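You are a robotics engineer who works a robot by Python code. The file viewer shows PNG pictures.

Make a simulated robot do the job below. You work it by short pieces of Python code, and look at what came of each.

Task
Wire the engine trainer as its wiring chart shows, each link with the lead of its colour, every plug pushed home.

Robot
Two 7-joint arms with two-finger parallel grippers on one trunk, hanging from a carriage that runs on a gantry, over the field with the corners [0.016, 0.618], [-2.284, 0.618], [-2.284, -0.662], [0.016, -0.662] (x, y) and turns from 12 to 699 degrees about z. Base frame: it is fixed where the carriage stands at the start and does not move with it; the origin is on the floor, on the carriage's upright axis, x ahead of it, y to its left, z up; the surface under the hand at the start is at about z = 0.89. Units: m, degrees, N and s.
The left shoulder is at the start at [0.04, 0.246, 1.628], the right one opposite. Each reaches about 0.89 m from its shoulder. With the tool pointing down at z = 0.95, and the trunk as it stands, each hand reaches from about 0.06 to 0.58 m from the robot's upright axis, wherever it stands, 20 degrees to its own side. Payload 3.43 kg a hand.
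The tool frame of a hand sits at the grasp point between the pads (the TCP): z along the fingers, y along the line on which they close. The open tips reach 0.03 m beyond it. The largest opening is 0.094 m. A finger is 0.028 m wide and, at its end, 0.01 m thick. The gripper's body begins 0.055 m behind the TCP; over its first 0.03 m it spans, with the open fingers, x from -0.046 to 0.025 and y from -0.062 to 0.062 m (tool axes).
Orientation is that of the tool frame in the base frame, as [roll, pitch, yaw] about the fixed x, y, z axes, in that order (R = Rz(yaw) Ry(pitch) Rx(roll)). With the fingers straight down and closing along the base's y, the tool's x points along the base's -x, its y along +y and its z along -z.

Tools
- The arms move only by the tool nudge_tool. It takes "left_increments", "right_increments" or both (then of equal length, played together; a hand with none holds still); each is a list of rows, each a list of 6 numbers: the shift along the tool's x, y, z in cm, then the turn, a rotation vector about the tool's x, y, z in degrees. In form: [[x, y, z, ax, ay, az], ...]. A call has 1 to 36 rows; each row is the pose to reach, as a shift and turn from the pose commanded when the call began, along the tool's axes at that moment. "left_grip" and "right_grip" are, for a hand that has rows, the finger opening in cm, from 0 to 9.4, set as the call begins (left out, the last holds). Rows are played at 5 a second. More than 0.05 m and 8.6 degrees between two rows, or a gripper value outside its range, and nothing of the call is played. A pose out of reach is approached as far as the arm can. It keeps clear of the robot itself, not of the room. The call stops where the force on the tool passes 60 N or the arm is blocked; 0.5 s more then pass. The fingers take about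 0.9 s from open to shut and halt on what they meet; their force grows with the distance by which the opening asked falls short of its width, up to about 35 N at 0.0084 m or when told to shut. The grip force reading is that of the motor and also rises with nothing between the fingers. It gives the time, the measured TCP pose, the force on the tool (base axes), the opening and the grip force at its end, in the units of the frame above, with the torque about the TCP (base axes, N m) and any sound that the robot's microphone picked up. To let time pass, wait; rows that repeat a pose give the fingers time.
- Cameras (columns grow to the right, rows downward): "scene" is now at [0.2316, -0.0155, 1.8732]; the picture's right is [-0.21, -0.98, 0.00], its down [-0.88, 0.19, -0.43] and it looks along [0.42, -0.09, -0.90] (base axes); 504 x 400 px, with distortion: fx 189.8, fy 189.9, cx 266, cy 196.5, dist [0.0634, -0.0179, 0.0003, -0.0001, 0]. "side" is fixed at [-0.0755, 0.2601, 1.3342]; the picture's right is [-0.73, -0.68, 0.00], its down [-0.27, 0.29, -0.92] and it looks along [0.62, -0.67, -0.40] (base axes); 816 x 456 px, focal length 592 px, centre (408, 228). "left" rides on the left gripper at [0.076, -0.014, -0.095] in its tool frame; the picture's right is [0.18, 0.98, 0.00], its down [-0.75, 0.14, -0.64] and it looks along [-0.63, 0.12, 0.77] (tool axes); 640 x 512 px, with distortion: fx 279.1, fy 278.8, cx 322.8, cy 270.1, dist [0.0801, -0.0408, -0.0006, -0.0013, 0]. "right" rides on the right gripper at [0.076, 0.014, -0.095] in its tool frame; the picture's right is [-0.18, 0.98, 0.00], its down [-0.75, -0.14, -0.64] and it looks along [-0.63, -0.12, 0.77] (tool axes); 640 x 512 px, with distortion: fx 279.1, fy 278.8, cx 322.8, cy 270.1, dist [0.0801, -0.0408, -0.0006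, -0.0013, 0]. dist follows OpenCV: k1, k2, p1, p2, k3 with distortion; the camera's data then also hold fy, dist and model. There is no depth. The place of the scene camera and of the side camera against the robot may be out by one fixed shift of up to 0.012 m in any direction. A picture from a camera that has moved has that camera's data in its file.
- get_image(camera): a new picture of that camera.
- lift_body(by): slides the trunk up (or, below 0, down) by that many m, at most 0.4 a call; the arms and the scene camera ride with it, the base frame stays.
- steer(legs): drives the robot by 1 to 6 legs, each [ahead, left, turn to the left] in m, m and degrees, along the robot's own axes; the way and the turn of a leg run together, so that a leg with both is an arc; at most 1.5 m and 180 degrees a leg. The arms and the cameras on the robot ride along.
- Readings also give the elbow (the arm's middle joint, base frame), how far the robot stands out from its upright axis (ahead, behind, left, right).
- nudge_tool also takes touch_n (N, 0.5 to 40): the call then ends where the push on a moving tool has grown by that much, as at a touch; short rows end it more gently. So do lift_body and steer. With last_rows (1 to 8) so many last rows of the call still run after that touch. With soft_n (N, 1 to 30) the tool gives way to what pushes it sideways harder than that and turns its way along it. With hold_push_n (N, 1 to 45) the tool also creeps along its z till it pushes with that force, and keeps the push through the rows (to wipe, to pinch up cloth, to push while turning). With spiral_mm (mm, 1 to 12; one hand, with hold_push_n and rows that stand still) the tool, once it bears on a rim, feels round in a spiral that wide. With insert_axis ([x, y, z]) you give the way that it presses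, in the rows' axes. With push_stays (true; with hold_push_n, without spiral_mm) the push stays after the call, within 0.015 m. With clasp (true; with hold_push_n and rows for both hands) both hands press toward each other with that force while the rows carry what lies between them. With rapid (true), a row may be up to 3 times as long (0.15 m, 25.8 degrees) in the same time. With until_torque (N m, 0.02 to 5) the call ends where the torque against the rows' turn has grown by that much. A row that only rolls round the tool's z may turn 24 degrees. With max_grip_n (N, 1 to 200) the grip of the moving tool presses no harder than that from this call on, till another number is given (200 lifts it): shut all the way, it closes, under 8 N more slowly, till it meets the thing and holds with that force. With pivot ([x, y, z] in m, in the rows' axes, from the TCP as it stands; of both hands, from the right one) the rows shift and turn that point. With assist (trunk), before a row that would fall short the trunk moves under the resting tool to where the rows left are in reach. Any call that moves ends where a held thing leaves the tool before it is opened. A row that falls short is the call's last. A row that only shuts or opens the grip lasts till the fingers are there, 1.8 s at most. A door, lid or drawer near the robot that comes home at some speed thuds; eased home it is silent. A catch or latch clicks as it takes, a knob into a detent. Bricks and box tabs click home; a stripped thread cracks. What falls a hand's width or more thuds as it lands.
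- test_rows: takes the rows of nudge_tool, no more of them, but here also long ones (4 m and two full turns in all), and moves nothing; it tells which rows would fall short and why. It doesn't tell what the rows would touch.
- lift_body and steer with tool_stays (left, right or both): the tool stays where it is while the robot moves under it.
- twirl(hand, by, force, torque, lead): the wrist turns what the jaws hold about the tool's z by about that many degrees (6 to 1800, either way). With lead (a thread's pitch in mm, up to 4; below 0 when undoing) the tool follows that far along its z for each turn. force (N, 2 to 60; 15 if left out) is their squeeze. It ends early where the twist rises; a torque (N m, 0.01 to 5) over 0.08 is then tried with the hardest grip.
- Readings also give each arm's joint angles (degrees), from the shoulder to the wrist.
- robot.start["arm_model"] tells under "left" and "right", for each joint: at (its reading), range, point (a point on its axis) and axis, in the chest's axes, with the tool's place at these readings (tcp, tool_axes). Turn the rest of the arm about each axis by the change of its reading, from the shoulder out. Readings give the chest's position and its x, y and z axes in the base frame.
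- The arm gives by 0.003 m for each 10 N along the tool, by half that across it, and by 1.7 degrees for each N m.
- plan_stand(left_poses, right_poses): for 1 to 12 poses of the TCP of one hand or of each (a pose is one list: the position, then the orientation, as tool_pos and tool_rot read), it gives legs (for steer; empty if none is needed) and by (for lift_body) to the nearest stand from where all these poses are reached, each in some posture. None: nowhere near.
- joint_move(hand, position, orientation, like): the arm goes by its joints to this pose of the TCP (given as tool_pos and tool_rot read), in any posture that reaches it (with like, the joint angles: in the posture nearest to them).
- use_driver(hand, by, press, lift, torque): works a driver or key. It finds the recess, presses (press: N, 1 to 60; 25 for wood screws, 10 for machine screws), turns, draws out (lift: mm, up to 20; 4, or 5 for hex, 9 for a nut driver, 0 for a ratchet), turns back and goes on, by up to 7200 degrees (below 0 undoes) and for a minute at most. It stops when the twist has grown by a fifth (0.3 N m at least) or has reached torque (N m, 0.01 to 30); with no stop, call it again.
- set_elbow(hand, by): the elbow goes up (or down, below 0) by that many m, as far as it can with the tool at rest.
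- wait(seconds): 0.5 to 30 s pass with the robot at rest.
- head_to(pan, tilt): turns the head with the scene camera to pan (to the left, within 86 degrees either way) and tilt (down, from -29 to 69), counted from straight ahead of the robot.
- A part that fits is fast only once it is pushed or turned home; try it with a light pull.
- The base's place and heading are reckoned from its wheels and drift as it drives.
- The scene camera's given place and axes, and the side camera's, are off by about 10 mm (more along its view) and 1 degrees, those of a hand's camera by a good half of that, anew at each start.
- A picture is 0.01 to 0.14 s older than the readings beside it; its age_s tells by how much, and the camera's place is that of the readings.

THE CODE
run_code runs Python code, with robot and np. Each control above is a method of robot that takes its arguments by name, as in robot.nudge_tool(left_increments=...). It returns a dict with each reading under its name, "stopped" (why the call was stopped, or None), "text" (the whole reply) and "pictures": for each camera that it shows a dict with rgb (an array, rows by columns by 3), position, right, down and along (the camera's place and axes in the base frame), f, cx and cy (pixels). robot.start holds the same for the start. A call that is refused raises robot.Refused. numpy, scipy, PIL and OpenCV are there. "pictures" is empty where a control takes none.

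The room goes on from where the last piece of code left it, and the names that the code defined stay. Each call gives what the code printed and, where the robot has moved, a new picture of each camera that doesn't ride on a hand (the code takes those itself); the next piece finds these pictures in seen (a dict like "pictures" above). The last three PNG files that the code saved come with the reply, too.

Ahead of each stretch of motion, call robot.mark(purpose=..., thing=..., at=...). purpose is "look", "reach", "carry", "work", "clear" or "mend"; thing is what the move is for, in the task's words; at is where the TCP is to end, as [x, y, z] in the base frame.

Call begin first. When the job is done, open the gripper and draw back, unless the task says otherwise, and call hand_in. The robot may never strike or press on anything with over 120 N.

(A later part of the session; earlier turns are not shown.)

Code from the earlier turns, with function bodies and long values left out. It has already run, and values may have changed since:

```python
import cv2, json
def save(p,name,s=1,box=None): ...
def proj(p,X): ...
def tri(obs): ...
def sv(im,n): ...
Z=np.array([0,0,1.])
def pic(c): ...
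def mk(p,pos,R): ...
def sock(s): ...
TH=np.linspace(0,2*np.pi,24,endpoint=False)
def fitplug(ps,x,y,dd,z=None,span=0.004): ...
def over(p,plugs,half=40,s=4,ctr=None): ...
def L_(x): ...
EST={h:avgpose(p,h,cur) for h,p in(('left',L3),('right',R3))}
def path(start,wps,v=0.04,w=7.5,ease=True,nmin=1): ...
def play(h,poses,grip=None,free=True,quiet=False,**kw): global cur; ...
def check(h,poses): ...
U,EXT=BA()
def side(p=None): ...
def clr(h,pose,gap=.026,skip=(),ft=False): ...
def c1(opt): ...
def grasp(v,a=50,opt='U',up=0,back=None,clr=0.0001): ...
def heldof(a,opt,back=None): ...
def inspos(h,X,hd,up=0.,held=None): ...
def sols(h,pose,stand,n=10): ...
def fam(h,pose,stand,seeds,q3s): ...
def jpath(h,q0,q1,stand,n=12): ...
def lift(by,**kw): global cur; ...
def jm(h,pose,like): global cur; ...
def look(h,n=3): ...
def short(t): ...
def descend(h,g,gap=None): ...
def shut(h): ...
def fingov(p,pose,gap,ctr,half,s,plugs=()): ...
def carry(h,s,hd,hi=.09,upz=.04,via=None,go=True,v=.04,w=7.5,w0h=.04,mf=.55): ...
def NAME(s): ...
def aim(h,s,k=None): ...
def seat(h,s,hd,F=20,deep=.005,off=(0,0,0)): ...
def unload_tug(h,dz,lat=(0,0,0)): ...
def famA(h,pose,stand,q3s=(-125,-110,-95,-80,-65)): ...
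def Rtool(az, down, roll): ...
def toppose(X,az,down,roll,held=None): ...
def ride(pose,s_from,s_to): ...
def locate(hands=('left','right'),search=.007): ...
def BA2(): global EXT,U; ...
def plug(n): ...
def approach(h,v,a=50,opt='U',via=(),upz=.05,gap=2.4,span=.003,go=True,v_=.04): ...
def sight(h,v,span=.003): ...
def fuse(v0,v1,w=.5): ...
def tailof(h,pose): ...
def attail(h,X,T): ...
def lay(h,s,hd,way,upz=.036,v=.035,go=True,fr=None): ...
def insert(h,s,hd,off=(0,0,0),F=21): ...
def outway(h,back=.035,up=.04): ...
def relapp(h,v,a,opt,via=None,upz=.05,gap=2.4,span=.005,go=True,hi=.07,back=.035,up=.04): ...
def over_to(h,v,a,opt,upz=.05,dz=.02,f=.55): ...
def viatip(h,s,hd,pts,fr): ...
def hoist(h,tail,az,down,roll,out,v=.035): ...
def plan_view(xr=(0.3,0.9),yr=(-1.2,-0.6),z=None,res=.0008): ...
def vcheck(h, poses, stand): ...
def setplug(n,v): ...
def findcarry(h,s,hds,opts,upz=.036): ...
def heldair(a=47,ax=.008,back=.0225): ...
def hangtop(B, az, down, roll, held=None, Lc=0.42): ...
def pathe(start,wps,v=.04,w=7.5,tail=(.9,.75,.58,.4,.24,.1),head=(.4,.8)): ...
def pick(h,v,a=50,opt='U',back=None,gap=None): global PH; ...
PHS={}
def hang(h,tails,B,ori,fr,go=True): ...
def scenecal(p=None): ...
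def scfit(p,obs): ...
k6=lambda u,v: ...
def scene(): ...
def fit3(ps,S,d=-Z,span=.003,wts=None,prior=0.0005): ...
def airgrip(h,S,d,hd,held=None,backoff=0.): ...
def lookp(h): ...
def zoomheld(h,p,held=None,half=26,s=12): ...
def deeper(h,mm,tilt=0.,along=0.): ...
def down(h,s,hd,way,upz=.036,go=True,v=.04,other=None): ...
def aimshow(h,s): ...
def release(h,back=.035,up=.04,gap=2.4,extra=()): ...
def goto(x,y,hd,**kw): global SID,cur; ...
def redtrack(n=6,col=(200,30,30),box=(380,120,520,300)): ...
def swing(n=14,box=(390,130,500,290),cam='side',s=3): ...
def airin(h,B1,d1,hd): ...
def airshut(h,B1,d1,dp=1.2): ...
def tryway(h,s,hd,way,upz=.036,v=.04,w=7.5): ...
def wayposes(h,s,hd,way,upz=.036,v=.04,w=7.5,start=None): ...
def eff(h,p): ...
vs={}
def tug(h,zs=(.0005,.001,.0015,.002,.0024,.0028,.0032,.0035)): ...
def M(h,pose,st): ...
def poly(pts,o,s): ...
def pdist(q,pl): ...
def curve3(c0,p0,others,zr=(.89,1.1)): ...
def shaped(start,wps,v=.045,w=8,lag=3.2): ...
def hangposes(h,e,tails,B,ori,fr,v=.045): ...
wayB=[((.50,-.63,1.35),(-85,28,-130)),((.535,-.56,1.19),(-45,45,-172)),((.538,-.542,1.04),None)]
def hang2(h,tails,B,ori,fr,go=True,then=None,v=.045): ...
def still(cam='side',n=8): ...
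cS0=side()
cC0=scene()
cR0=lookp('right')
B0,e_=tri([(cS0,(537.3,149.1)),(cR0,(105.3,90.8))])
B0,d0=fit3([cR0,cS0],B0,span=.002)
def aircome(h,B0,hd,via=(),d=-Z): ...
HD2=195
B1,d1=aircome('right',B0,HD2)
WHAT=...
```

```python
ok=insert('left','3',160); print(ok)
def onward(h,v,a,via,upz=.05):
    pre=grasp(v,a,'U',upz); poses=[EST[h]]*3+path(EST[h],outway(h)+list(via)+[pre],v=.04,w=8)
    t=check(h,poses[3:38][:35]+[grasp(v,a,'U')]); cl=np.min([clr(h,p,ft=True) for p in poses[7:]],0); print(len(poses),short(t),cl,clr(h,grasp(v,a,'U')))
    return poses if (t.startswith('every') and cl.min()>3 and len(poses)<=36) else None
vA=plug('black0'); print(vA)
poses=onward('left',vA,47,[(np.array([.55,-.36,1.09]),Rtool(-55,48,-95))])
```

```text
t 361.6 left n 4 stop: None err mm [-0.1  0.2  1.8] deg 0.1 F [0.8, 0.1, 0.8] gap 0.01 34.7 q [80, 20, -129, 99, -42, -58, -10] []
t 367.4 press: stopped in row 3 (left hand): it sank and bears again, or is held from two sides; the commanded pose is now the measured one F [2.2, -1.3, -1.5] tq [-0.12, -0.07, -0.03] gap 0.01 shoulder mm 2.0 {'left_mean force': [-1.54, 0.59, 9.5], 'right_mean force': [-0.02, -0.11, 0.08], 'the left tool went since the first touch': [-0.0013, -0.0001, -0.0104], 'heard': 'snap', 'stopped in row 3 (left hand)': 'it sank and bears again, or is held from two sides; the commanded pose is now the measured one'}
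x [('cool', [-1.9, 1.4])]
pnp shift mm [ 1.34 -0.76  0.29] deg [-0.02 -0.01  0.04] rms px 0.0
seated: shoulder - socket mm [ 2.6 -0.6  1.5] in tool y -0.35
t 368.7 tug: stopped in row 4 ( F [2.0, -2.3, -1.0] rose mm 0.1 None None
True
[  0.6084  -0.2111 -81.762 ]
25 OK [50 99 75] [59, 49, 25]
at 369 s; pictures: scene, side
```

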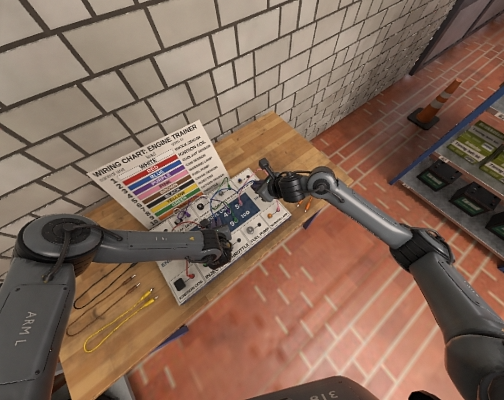

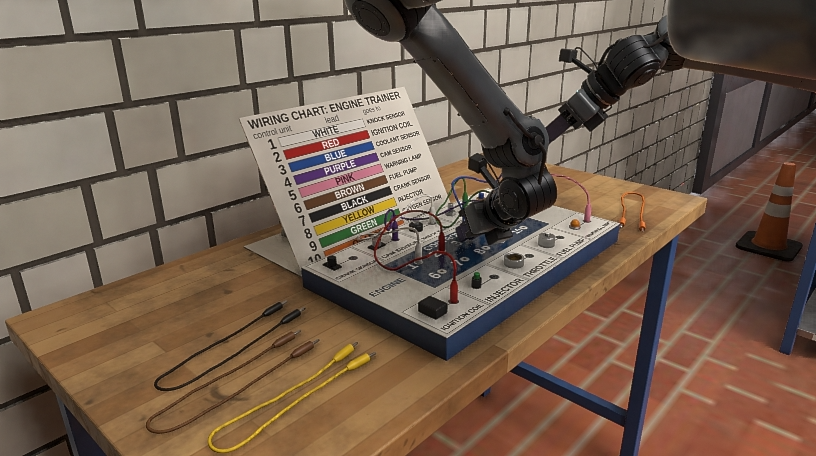

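```python
pk=(np.array([.53,-.38,1.11]),Rtool(-50,48,-105))
if release('left',up=.06,extra=[pk]):
    WHAT='blue lead, second plug'
    for hd in(175,185): down('right','cool',hd,[((.60,-.765,1.05),None),((.635,-.778,1.01),None)],go=False)
    cS=side(); save(cS,'s.png',4,(400,80,660,290)); save(pic('right'),'r.png',2,(0,0,640,400)); save(pic('left'),'o1.png',1.5,(0,0,640,400))
```

```text
t 372.5 left n 16 stop: None err mm [-1.6  0.6  0.4] deg 0.2 F [0.9, -0.6, 0.1] gap 0.0238 0.1 q [44, 80, -67, 133, -32, -32, -10] []
8 OK hand clear [ 22  83 172] to other hand 0.305 span [0.35 0.38 0.41 0.43]
7 OK hand clear [ 25  85 172] to other hand 0.309 span [0.36 0.38 0.42 0.43]
at 373 s; pictures: scene, side, s.png, r.png, o1.png
```

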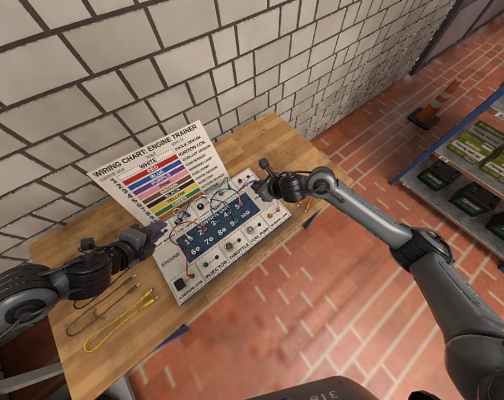

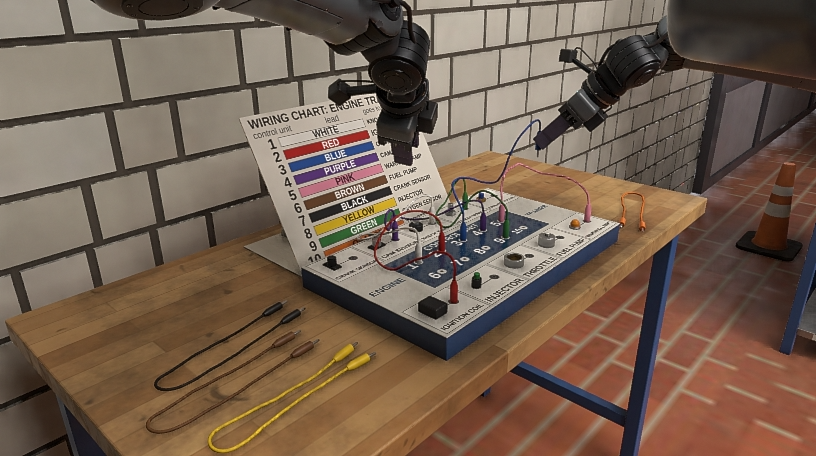

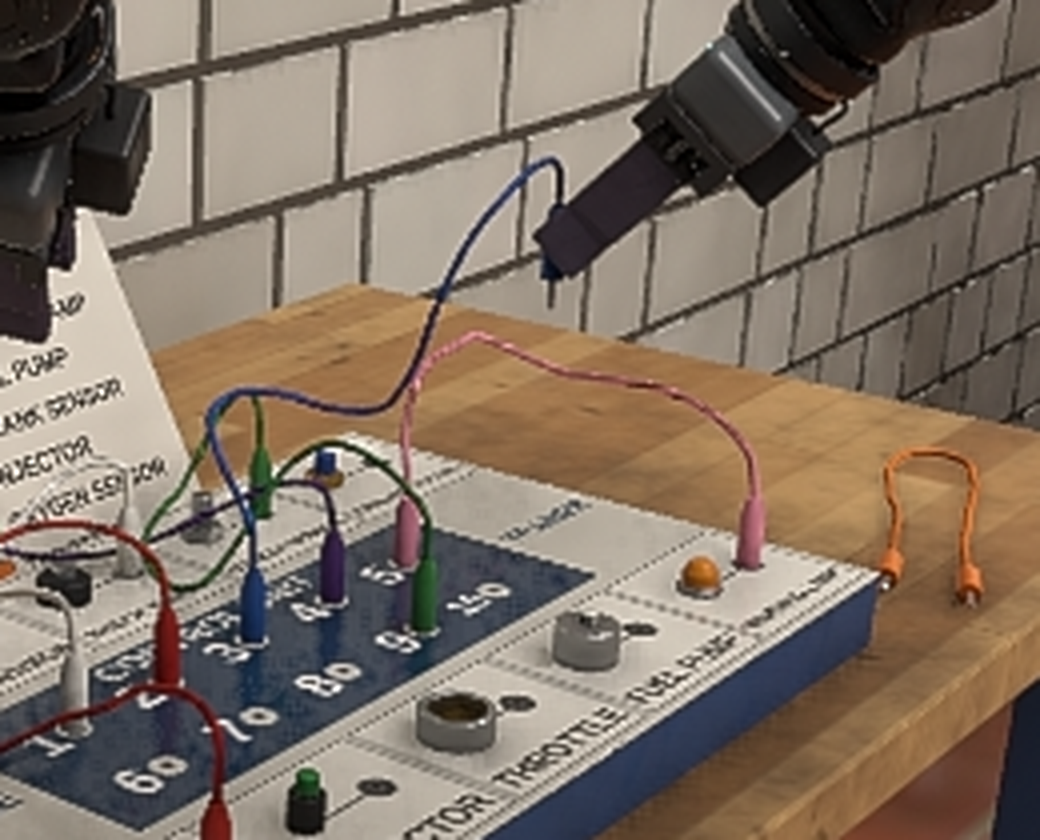

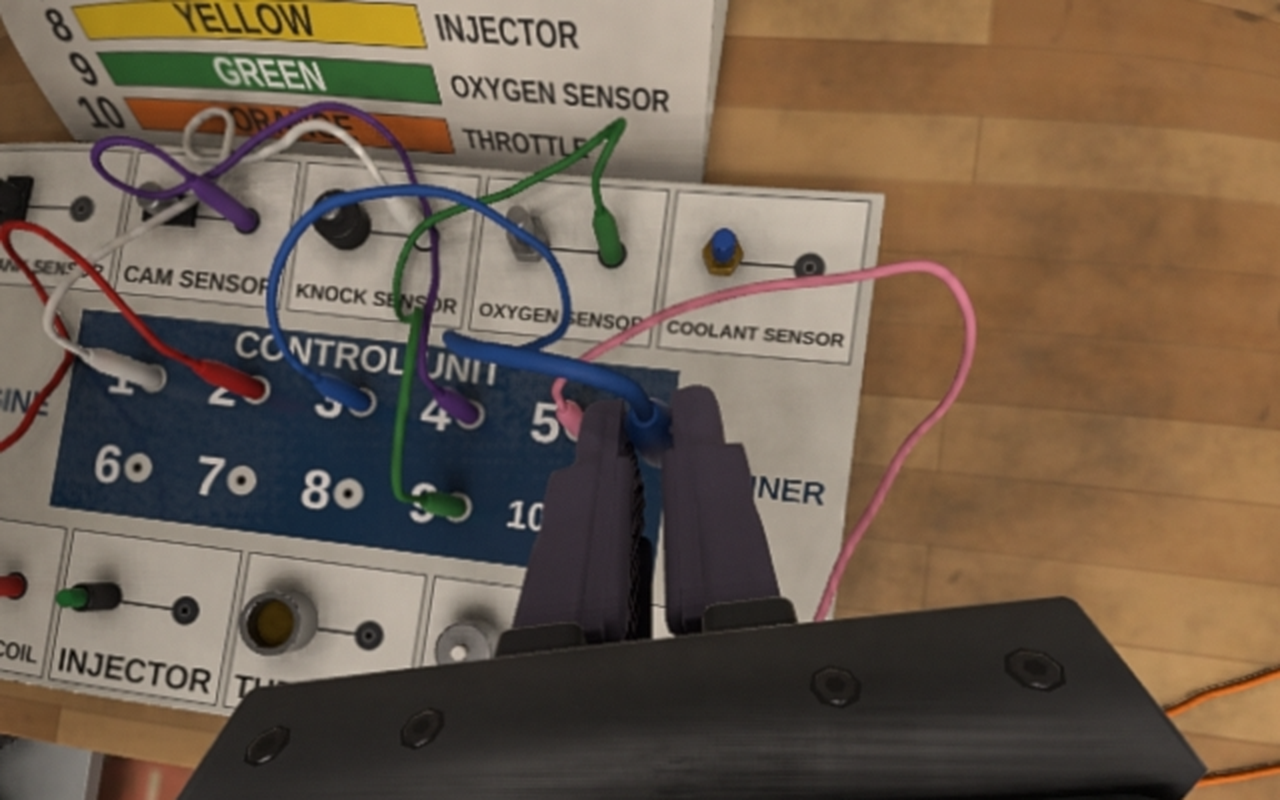

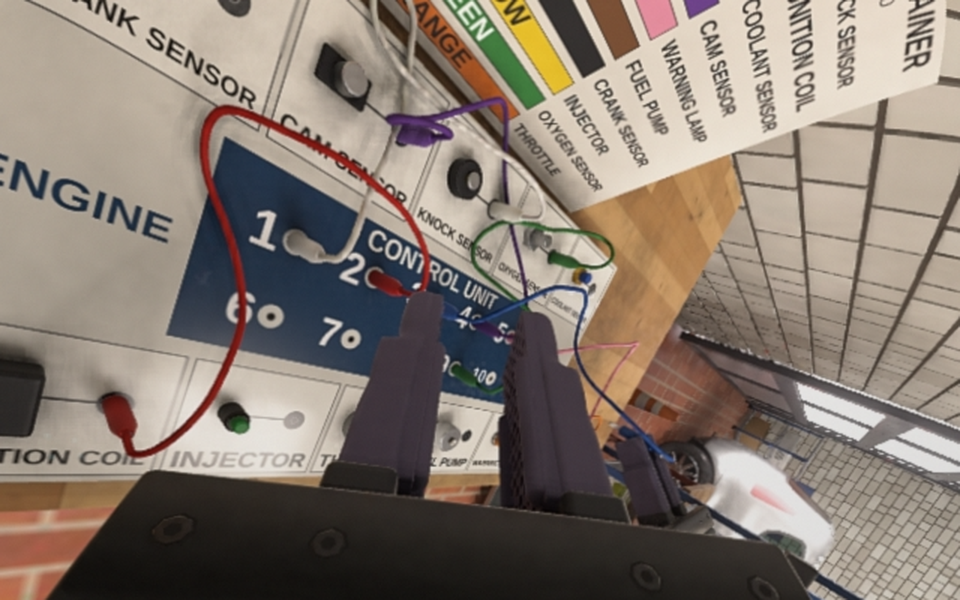

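```python
if down('right','cool',180,[((.60,-.765,1.06),None),((.635,-.778,1.015),None)],v=.03): p=aimshow('right','cool')
```

```text
9 OK hand clear [ 24  85 172] to other hand 0.308 span [0.35 0.37 0.4  0.42 0.43]
t 374.7 right n 9 stop: None err mm [-3.   1.4  1.9] deg 0.7 F [0.2, 0.5, -0.3] gap 0.0104 35.2 q [47, 12, -56, 54, -25, -29, -127] []
x []
tip - socket mm [-1.4 -0.2 22.5] lean deg 0.1
at 375 s; pictures: scene, side, o1.png, r.png, s.png
```

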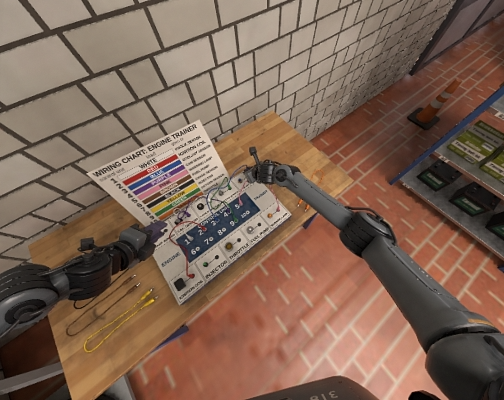

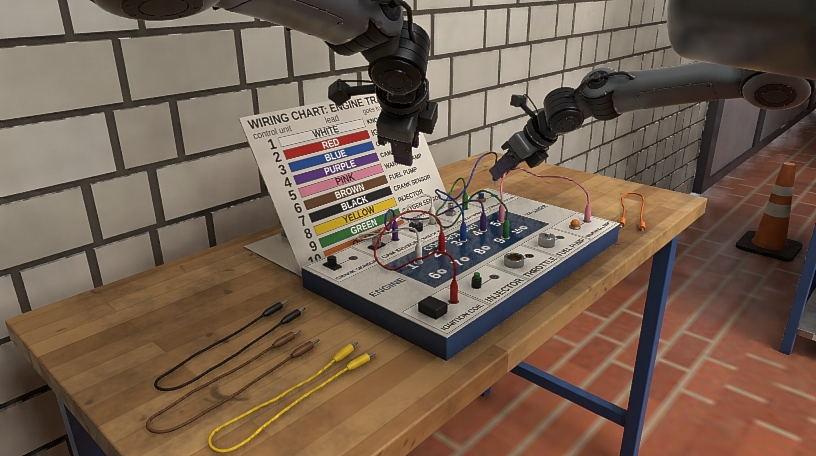

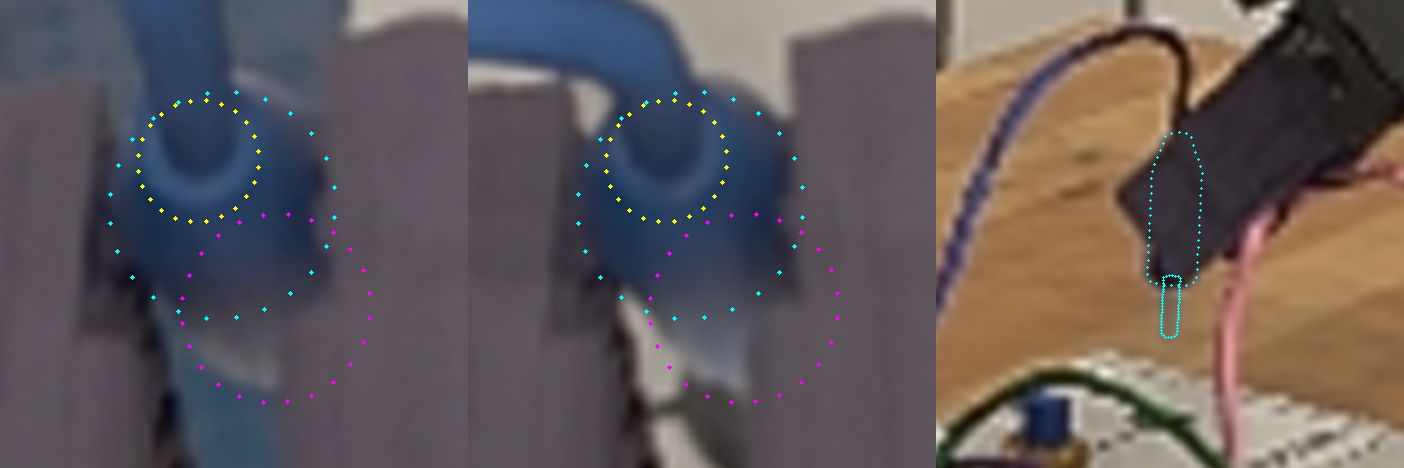

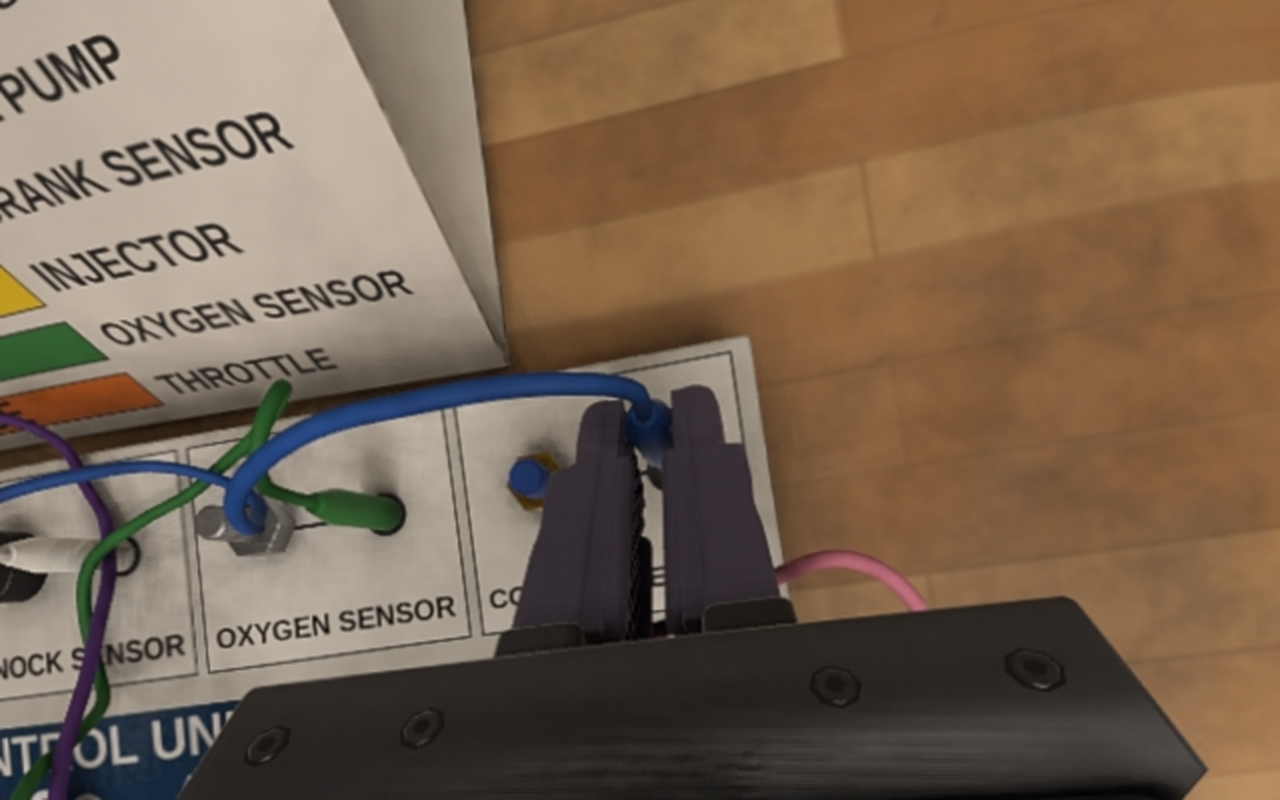

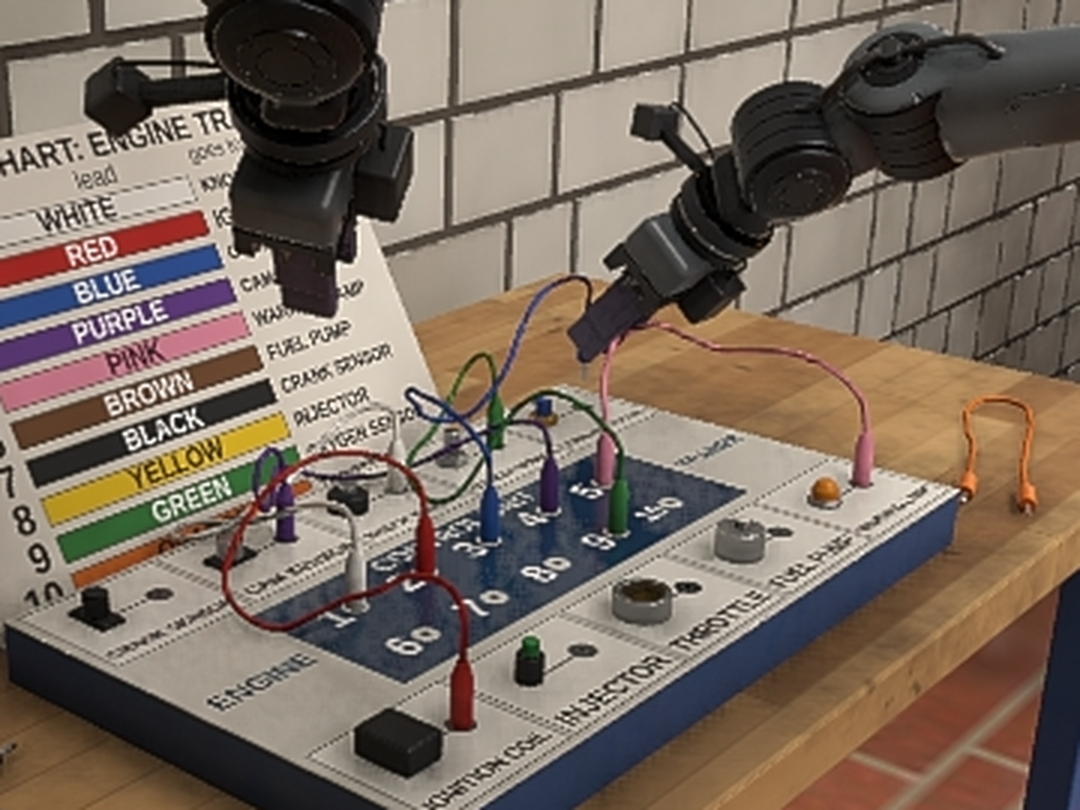

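```python
deeper('right',-.4)
P,T=EST['right']; c=mk(p,P+T@EXT['right'][0],T@EXT['right'][1])
def rings(c,names,half=28,s=9,r=.0075):
    o=[]
    for n in names:
        X=sock(n); im=over(c,[],half,s,X); o0=np.round(proj(c,X)[0]).astype(int)-half
        for u in (proj(c,X+r*np.stack([np.cos(TH),np.sin(TH),0*TH],1))-o0)*s+(s-1)/2: cv2.circle(im,tuple(np.round(u).astype(int)),2,(0,255,255),-1)
        o.append(im)
    return np.hstack(o)
sv(rings(c,['knock','oxy','cool']),'o1.png')
```

```text
at 375 s; pictures: o1.png
```

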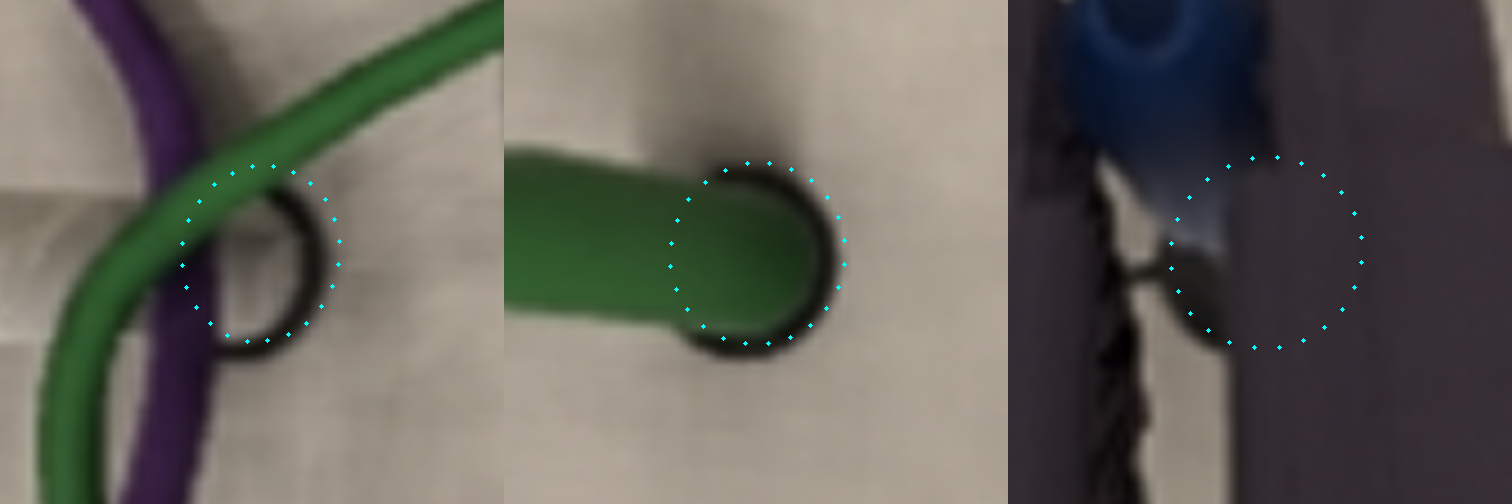

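```python
ok=insert('right','cool',180,off=(-.0006,.0005,0)); print(ok)
save(side(),'s.png',5,(420,90,640,260))
```

```text
t 376.0 right n 4 stop: None err mm [-1.  -1.3 -1.1] deg 0.2 F [-0.3, 0.5, -0.9] gap 0.0104 34.7 q [47, 10, -57, 49, -23, -26, -129] []
t 379.0 press: stopped in row 3 (right hand): it sank and bears again, or is held from two sides; the commanded pose is now the measured one F [0.4, -0.1, 2.4] tq [-0.04, -0.13, 0.02] gap 0.0103 shoulder mm -0.5 {'left_mean force': [0.21, 0.04, 0.03], 'right_mean force': [-2.85, 0.82, 7.88], 'the right tool went since the first touch': [-0.0015, 0.0002, -0.0152], 'heard': 'snap', 'stopped in row 3 (right hand)': 'it sank and bears again, or is held from two sides; the commanded pose is now the measured one'}
x []
seated: shoulder - socket mm [-1.8  0.6  0.2] in tool y -0.57
t 380.2 tug: stopped in row 4 ( F [2.3, -1.6, 0.1] rose mm -0.0 None None
True
at 380 s; pictures: scene, side, s.png
```

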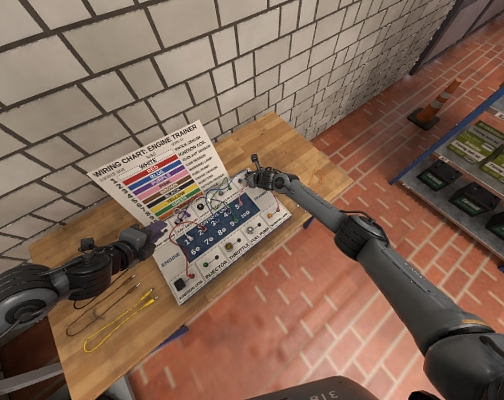

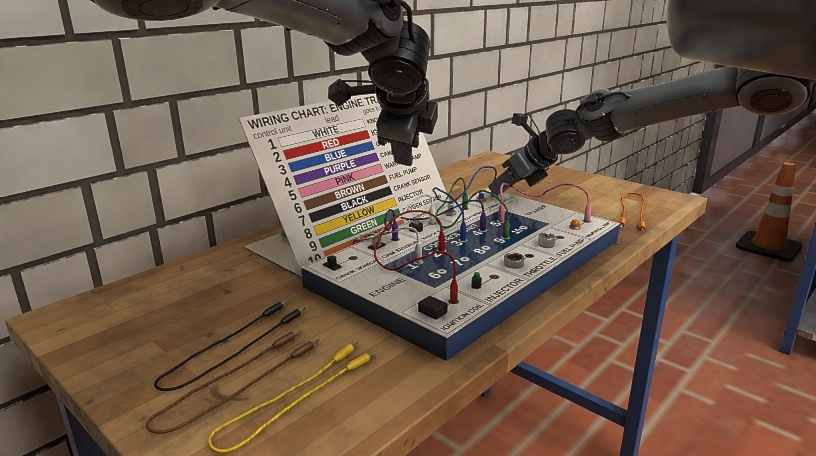

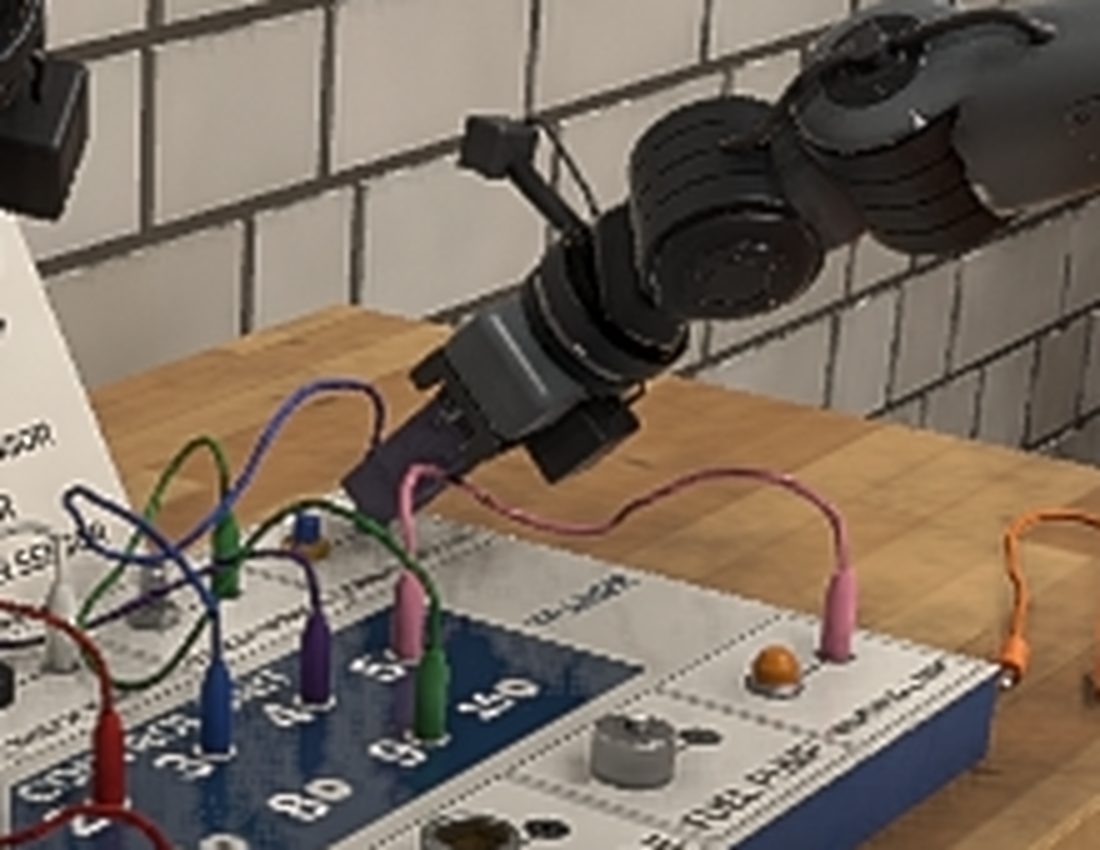

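```python
pk=(np.array([.33,-.65,1.11]),Rtool(20,47,180))
if release('right',up=.06,extra=[(np.array([.50,-.75,1.09]),Rtool(8,47,180)),pk]):
    WHAT='black lead, first plug'; vA=plug('black0')
    cRa=lookp('right'); save(cRa,'r.png',2,(0,0,640,400))
    vN=approach('left',vA,47,via=[(np.array([.585,-.25,1.06]),Rtool(-72,47,-45))]); print(vA)
```

```text
t 384.5 right n 17 stop: None err mm [1.3 1.4 0.2] deg 0.2 F [0.0, 0.3, -0.1] gap 0.0241 0.1 q [29, 42, -46, 133, -63, -45, -92] []
x [('6', [0.3, 0.9]), ('7', [0.2, 0.9]), ('8', [0.2, 0.8]), ('10', [0.0, 0.6]), ('inj', [0.1, 0.9])]
pnp shift mm [ 0.64 -0.12 -0.17] deg [ 0.01  0.02 -0.04] rms px 0.03
13 OK way [50 99 75] grasp [59, 49, 25]
t 387.7 left n 13 stop: None err mm [0.4 1.  0.1] deg 0.3 F [0.3, 0.4, -0.3] gap 0.0238 0.3 q [28, 78, -75, 78, -13, 35, 43] []
plug [  0.6076  -0.2093 -82.0657] shift [-0.8  1.8 -0.3]
[  0.6084  -0.2111 -81.762 ]
at 388 s; pictures: scene, side, r.png, o1.png
```

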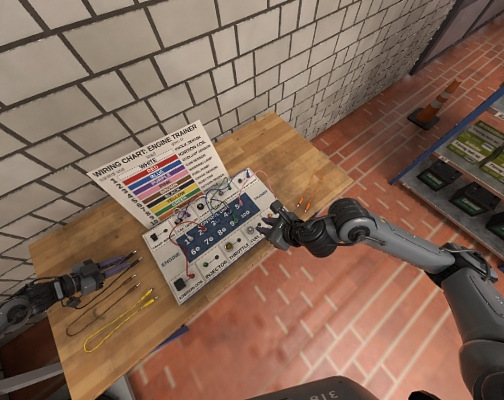

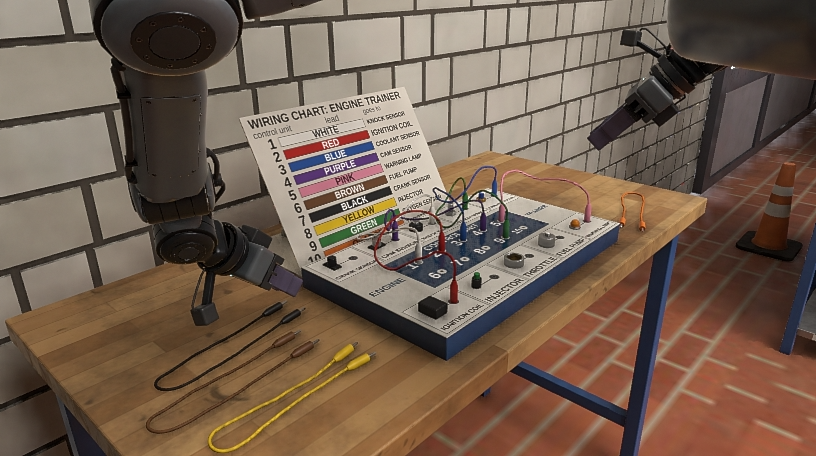

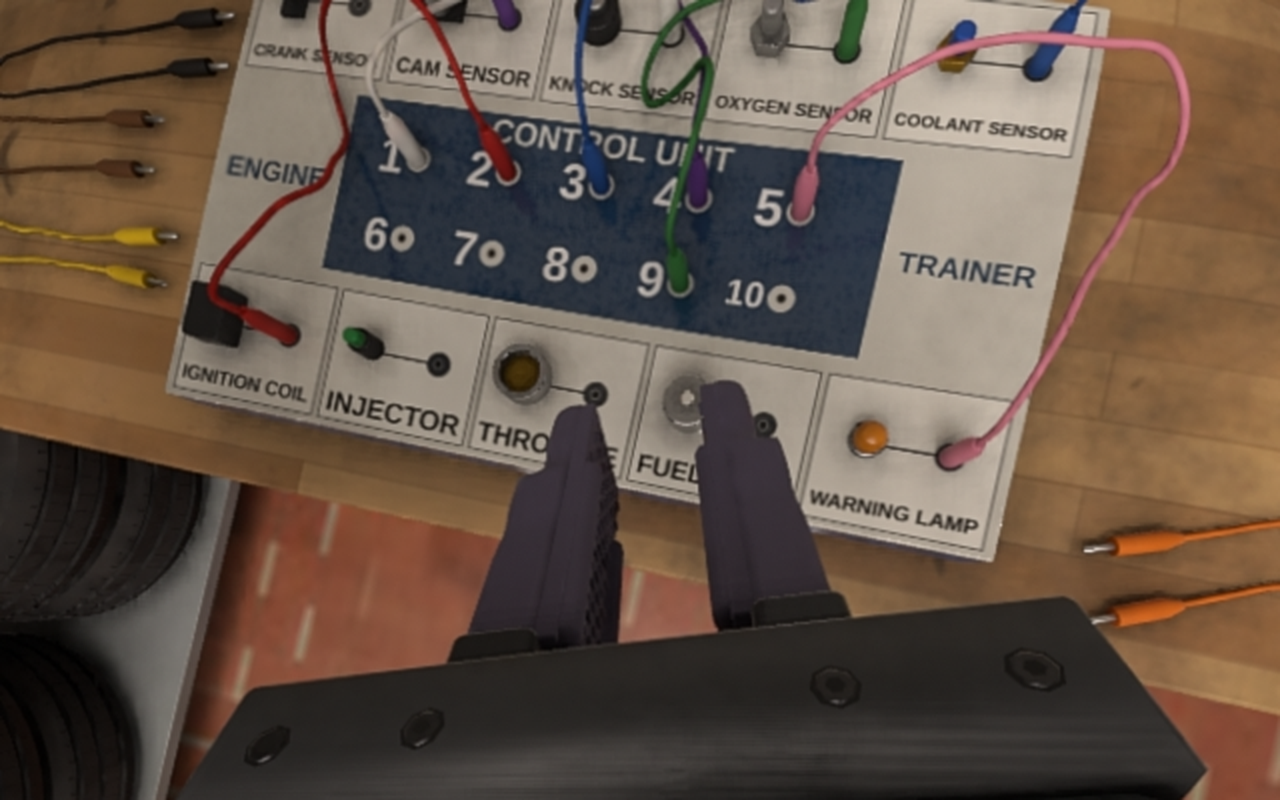

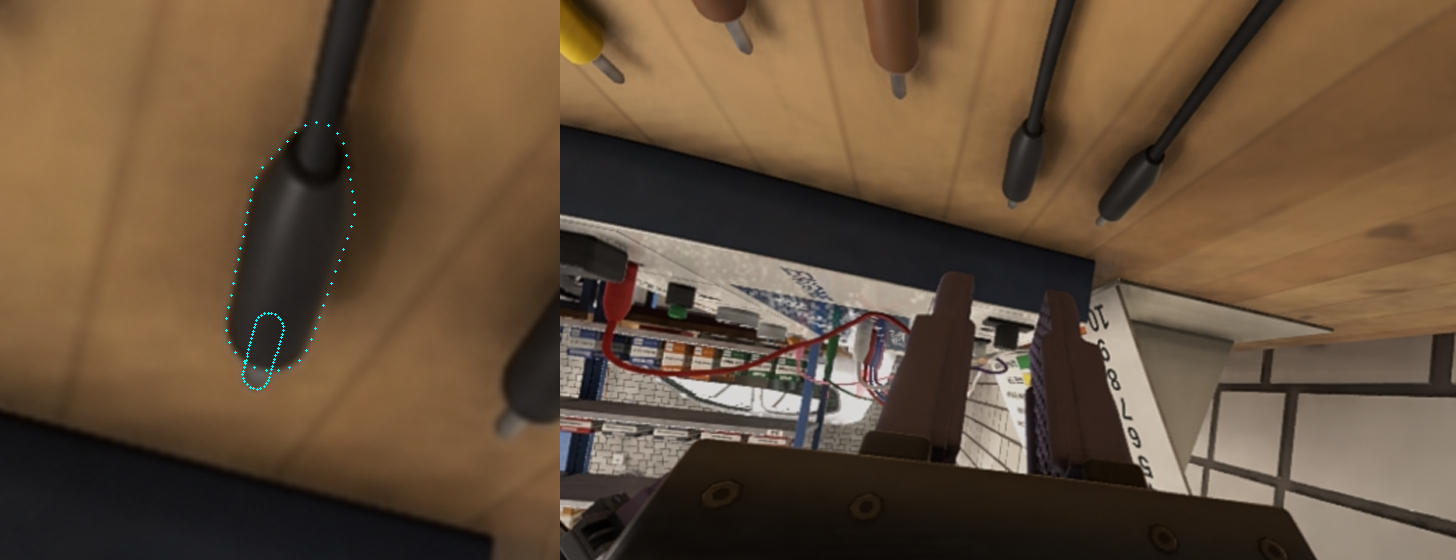

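```python
vP=fuse(vA,vN,.55); vP[0]+=.0002; print(vP)
ok=pick('left',vP,47)
sv(np.hstack([zoomheld('left',PHS['left']),cv2.resize(PHS['left']['rgb'][:400],(998,624),interpolation=cv2.INTER_CUBIC)]),'o1.png')
wayK=[((.53,-.50,1.35),(-85,28,-130)),((.61,-.39,1.19),(-40,45,-172)),((.633,-.354,1.04),None)]
for B,ori in(((.50,-.55,1.09),(-110,10,-75)),((.50,-.58,1.09),(-115,10,-75))):
  for tails,fr in(([(.63,-.13,1.22),(.60,-.20,1.41),(.53,-.38,1.47)],[.45,.8,1.]),([(.64,-.15,1.22),(.62,-.25,1.41),(.54,-.42,1.46)],[.55,.9,1.])):
    hang2('left',tails,B,ori,fr,go=False,then=('crank',170,wayK))
```

```text
[  0.6079  -0.2104 -82.0657]
t 391.0 left n 7 stop: stopped in row 7 (left hand): the force on the tool changed by as much as was asked; the commanded pose now lies on the row's line, as far along as the tool got err mm [-0.5 -0.5  1. ] deg 0.2 F [-0.3, -1.2, -0.2] gap 0.0238 0.0 q [27, 70, -76, 69, -12, 37, 40] []
t 391.8 left n 1 stop: None err mm [-0.2 -0.2  0.2] deg 0.1 F [0.0, -0.7, 0.3] gap 0.0099 35.2 q [27, 70, -76, 69, -12, 37, 40] []
dz 0.4 held True
27 OK | OK [61 57 33]
27 OK | OK [61 57 33]
28 OK | OK [61 57 33]
27 OK | OK [61 57 33]
at 392 s; pictures: scene, side, o1.png
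```

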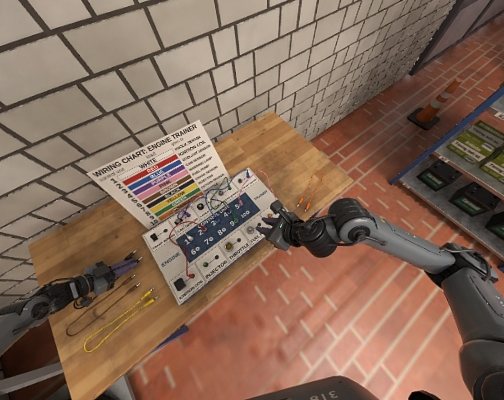

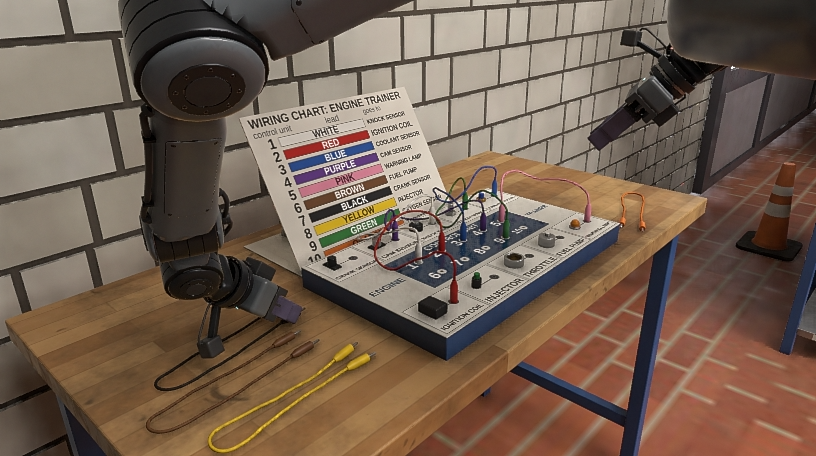

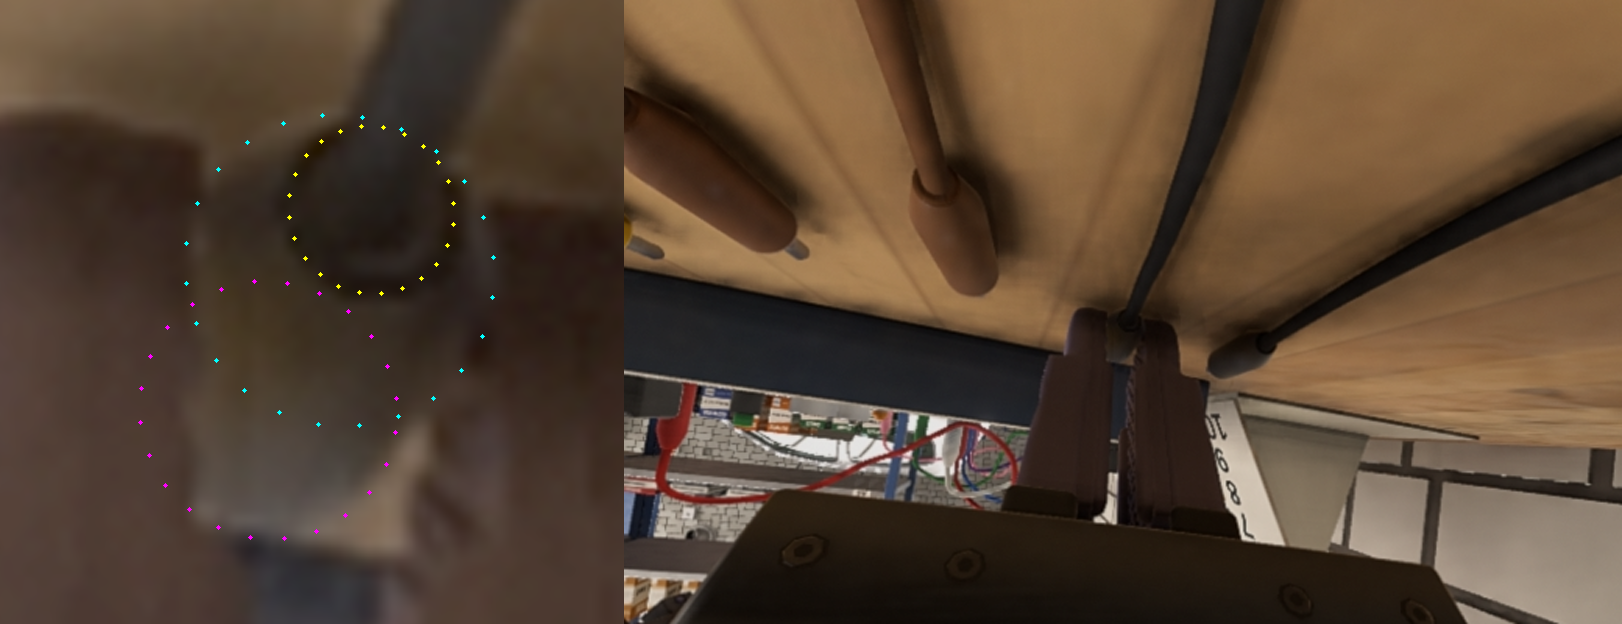

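```python
if hang2('left',[(.63,-.13,1.22),(.60,-.20,1.41),(.53,-.38,1.47)],(.50,-.55,1.09),(-110,10,-75),[.45,.8,1.],then=('crank',170,wayK)):
    print(still())
```

```text
27 OK | OK [61 57 33]
t 397.6 left n 27 stop: None err mm [-1.6  0.7  0.3] deg 0.3 F [-0.1, -0.1, -1.5] gap 0.0099 34.8 q [61, 53, -34, 125, -45, 19, 15] []
371.5
at 399 s; pictures: scene, side
```

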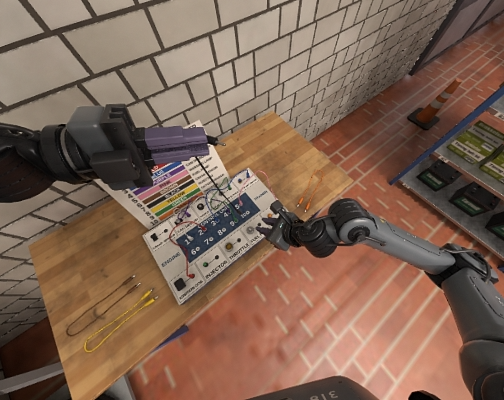

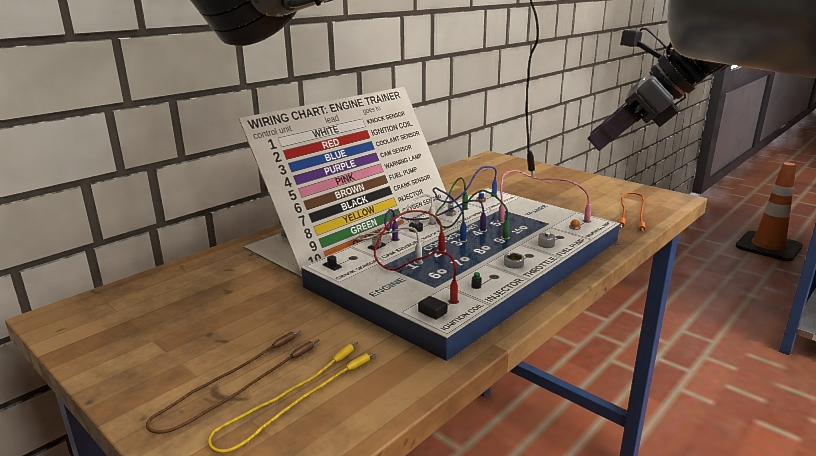

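```python
print(still(),still())
cS0=side(); cC0=scene(); cR0=lookp('right'); Bg=np.array([.484,-.575,1.028]); print(proj(cS0,Bg),proj(cR0,Bg))
def crop(c,X,half,s):
    o=np.round(proj(c,X)[0]).astype(int)-half; print('origin',o,'scale',s); return over(c,[],half,s,X)
sv(np.hstack([crop(cS0,Bg,35,10),crop(cR0,Bg,70,5)]),'o1.png')
```

```text
324.4 78.8
x [('6', [0.4, 0.9]), ('7', [0.2, 0.9]), ('8', [0.2, 0.8]), ('10', [-0.0, 0.6]), ('inj', [0.2, 0.9])]
pnp shift mm [-0.19 -0.14 -0.28] deg [-0.    0.02  0.05] rms px 0.03
[[501.2896 169.8608]] [[287.0895  46.4102]]
origin [466 135] scale 10
origin [217 -24] scale 5
at 402 s; pictures: o1.png
```

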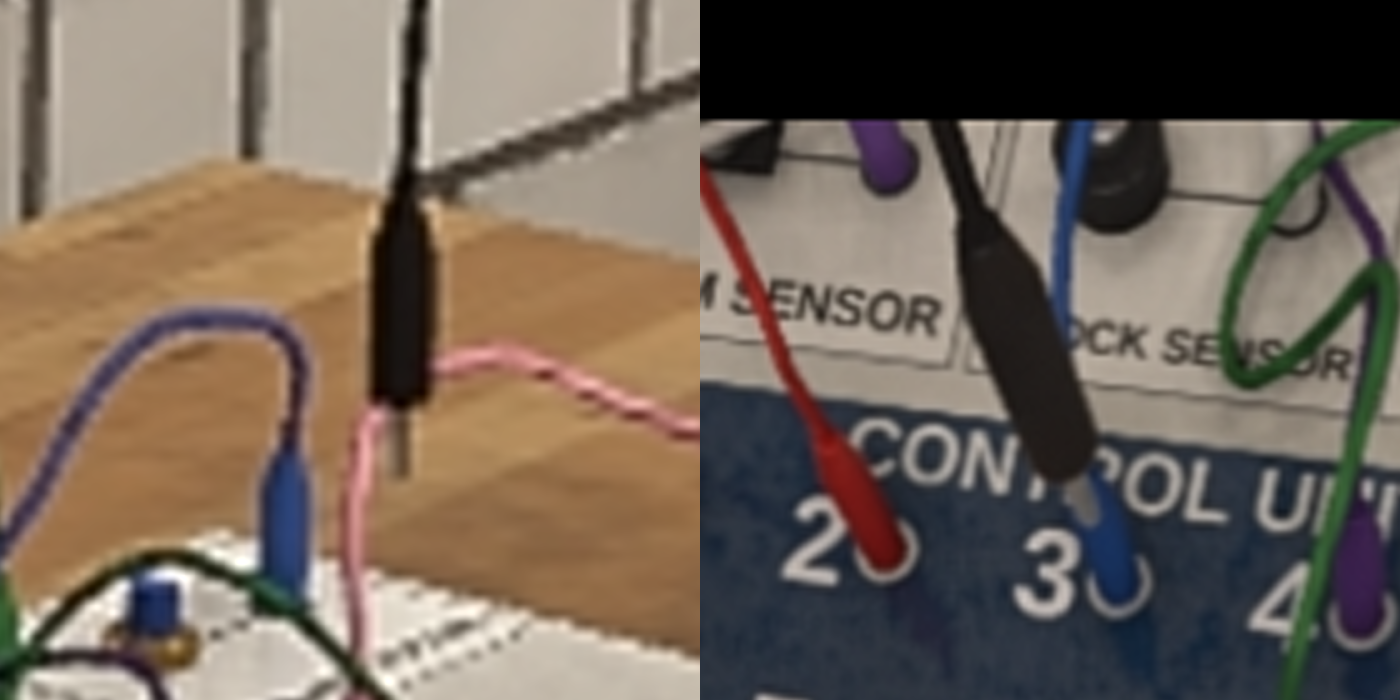

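```python
st1=still(); print(st1)
if st1<15:
    cS0=side(); cR0=lookp('right')
    B0,e_=tri([(cS0,(505.55,174.75)),(cR0,(289.2,66.6))]); print(B0,e_)
    B0,d0=fit3([cR0,cS0],B0,span=.002); print(B0,d0)
    HD2=205; WHAT='black lead, second plug'
    B1,d1=aircome('right',B0,HD2)
```

```text
5.1
x [('6', [0.4, 0.9]), ('7', [0.2, 0.9]), ('8', [0.2, 0.8]), ('10', [-0.0, 0.6]), ('inj', [0.2, 0.9])]
pnp shift mm [-0.04 -0.13 -0.28] deg [-0.    0.02  0.03] rms px 0.03
[ 0.4754 -0.5765  1.0203] [array([0.1, 0.1]), array([-0.1, -0.5])]
[ 0.4757 -0.5766  1.0212] [-0.0086 -0.0572 -0.9983]
4 OK [ 95 154 247]
t 403.3 right n 4 stop: None err mm [-1.2  1.2 -0.5] deg 0.2 F [0.0, 0.0, -0.4] gap 0.0403 0.1 q [28, 33, -52, 117, -50, -44, -113] []
x [('6', [-0.5, 0.2]), ('7', [-0.6, 0.1]), ('8', [-0.7, 0.1]), ('10', [-0.9, -0.0]), ('inj', [-0.6, 0.1]), ('thr', [-0.8, 0.2])]
pnp shift mm [ 0.43  0.33 -0.18] deg [0.04 0.02 0.06] rms px 0.04
[ 0.4751 -0.5758  1.0221] [-0.0182 -0.0594 -0.9981] [-0.6  0.8  0.9]
at 403 s; pictures: scene, side, o1.png, r.png
```

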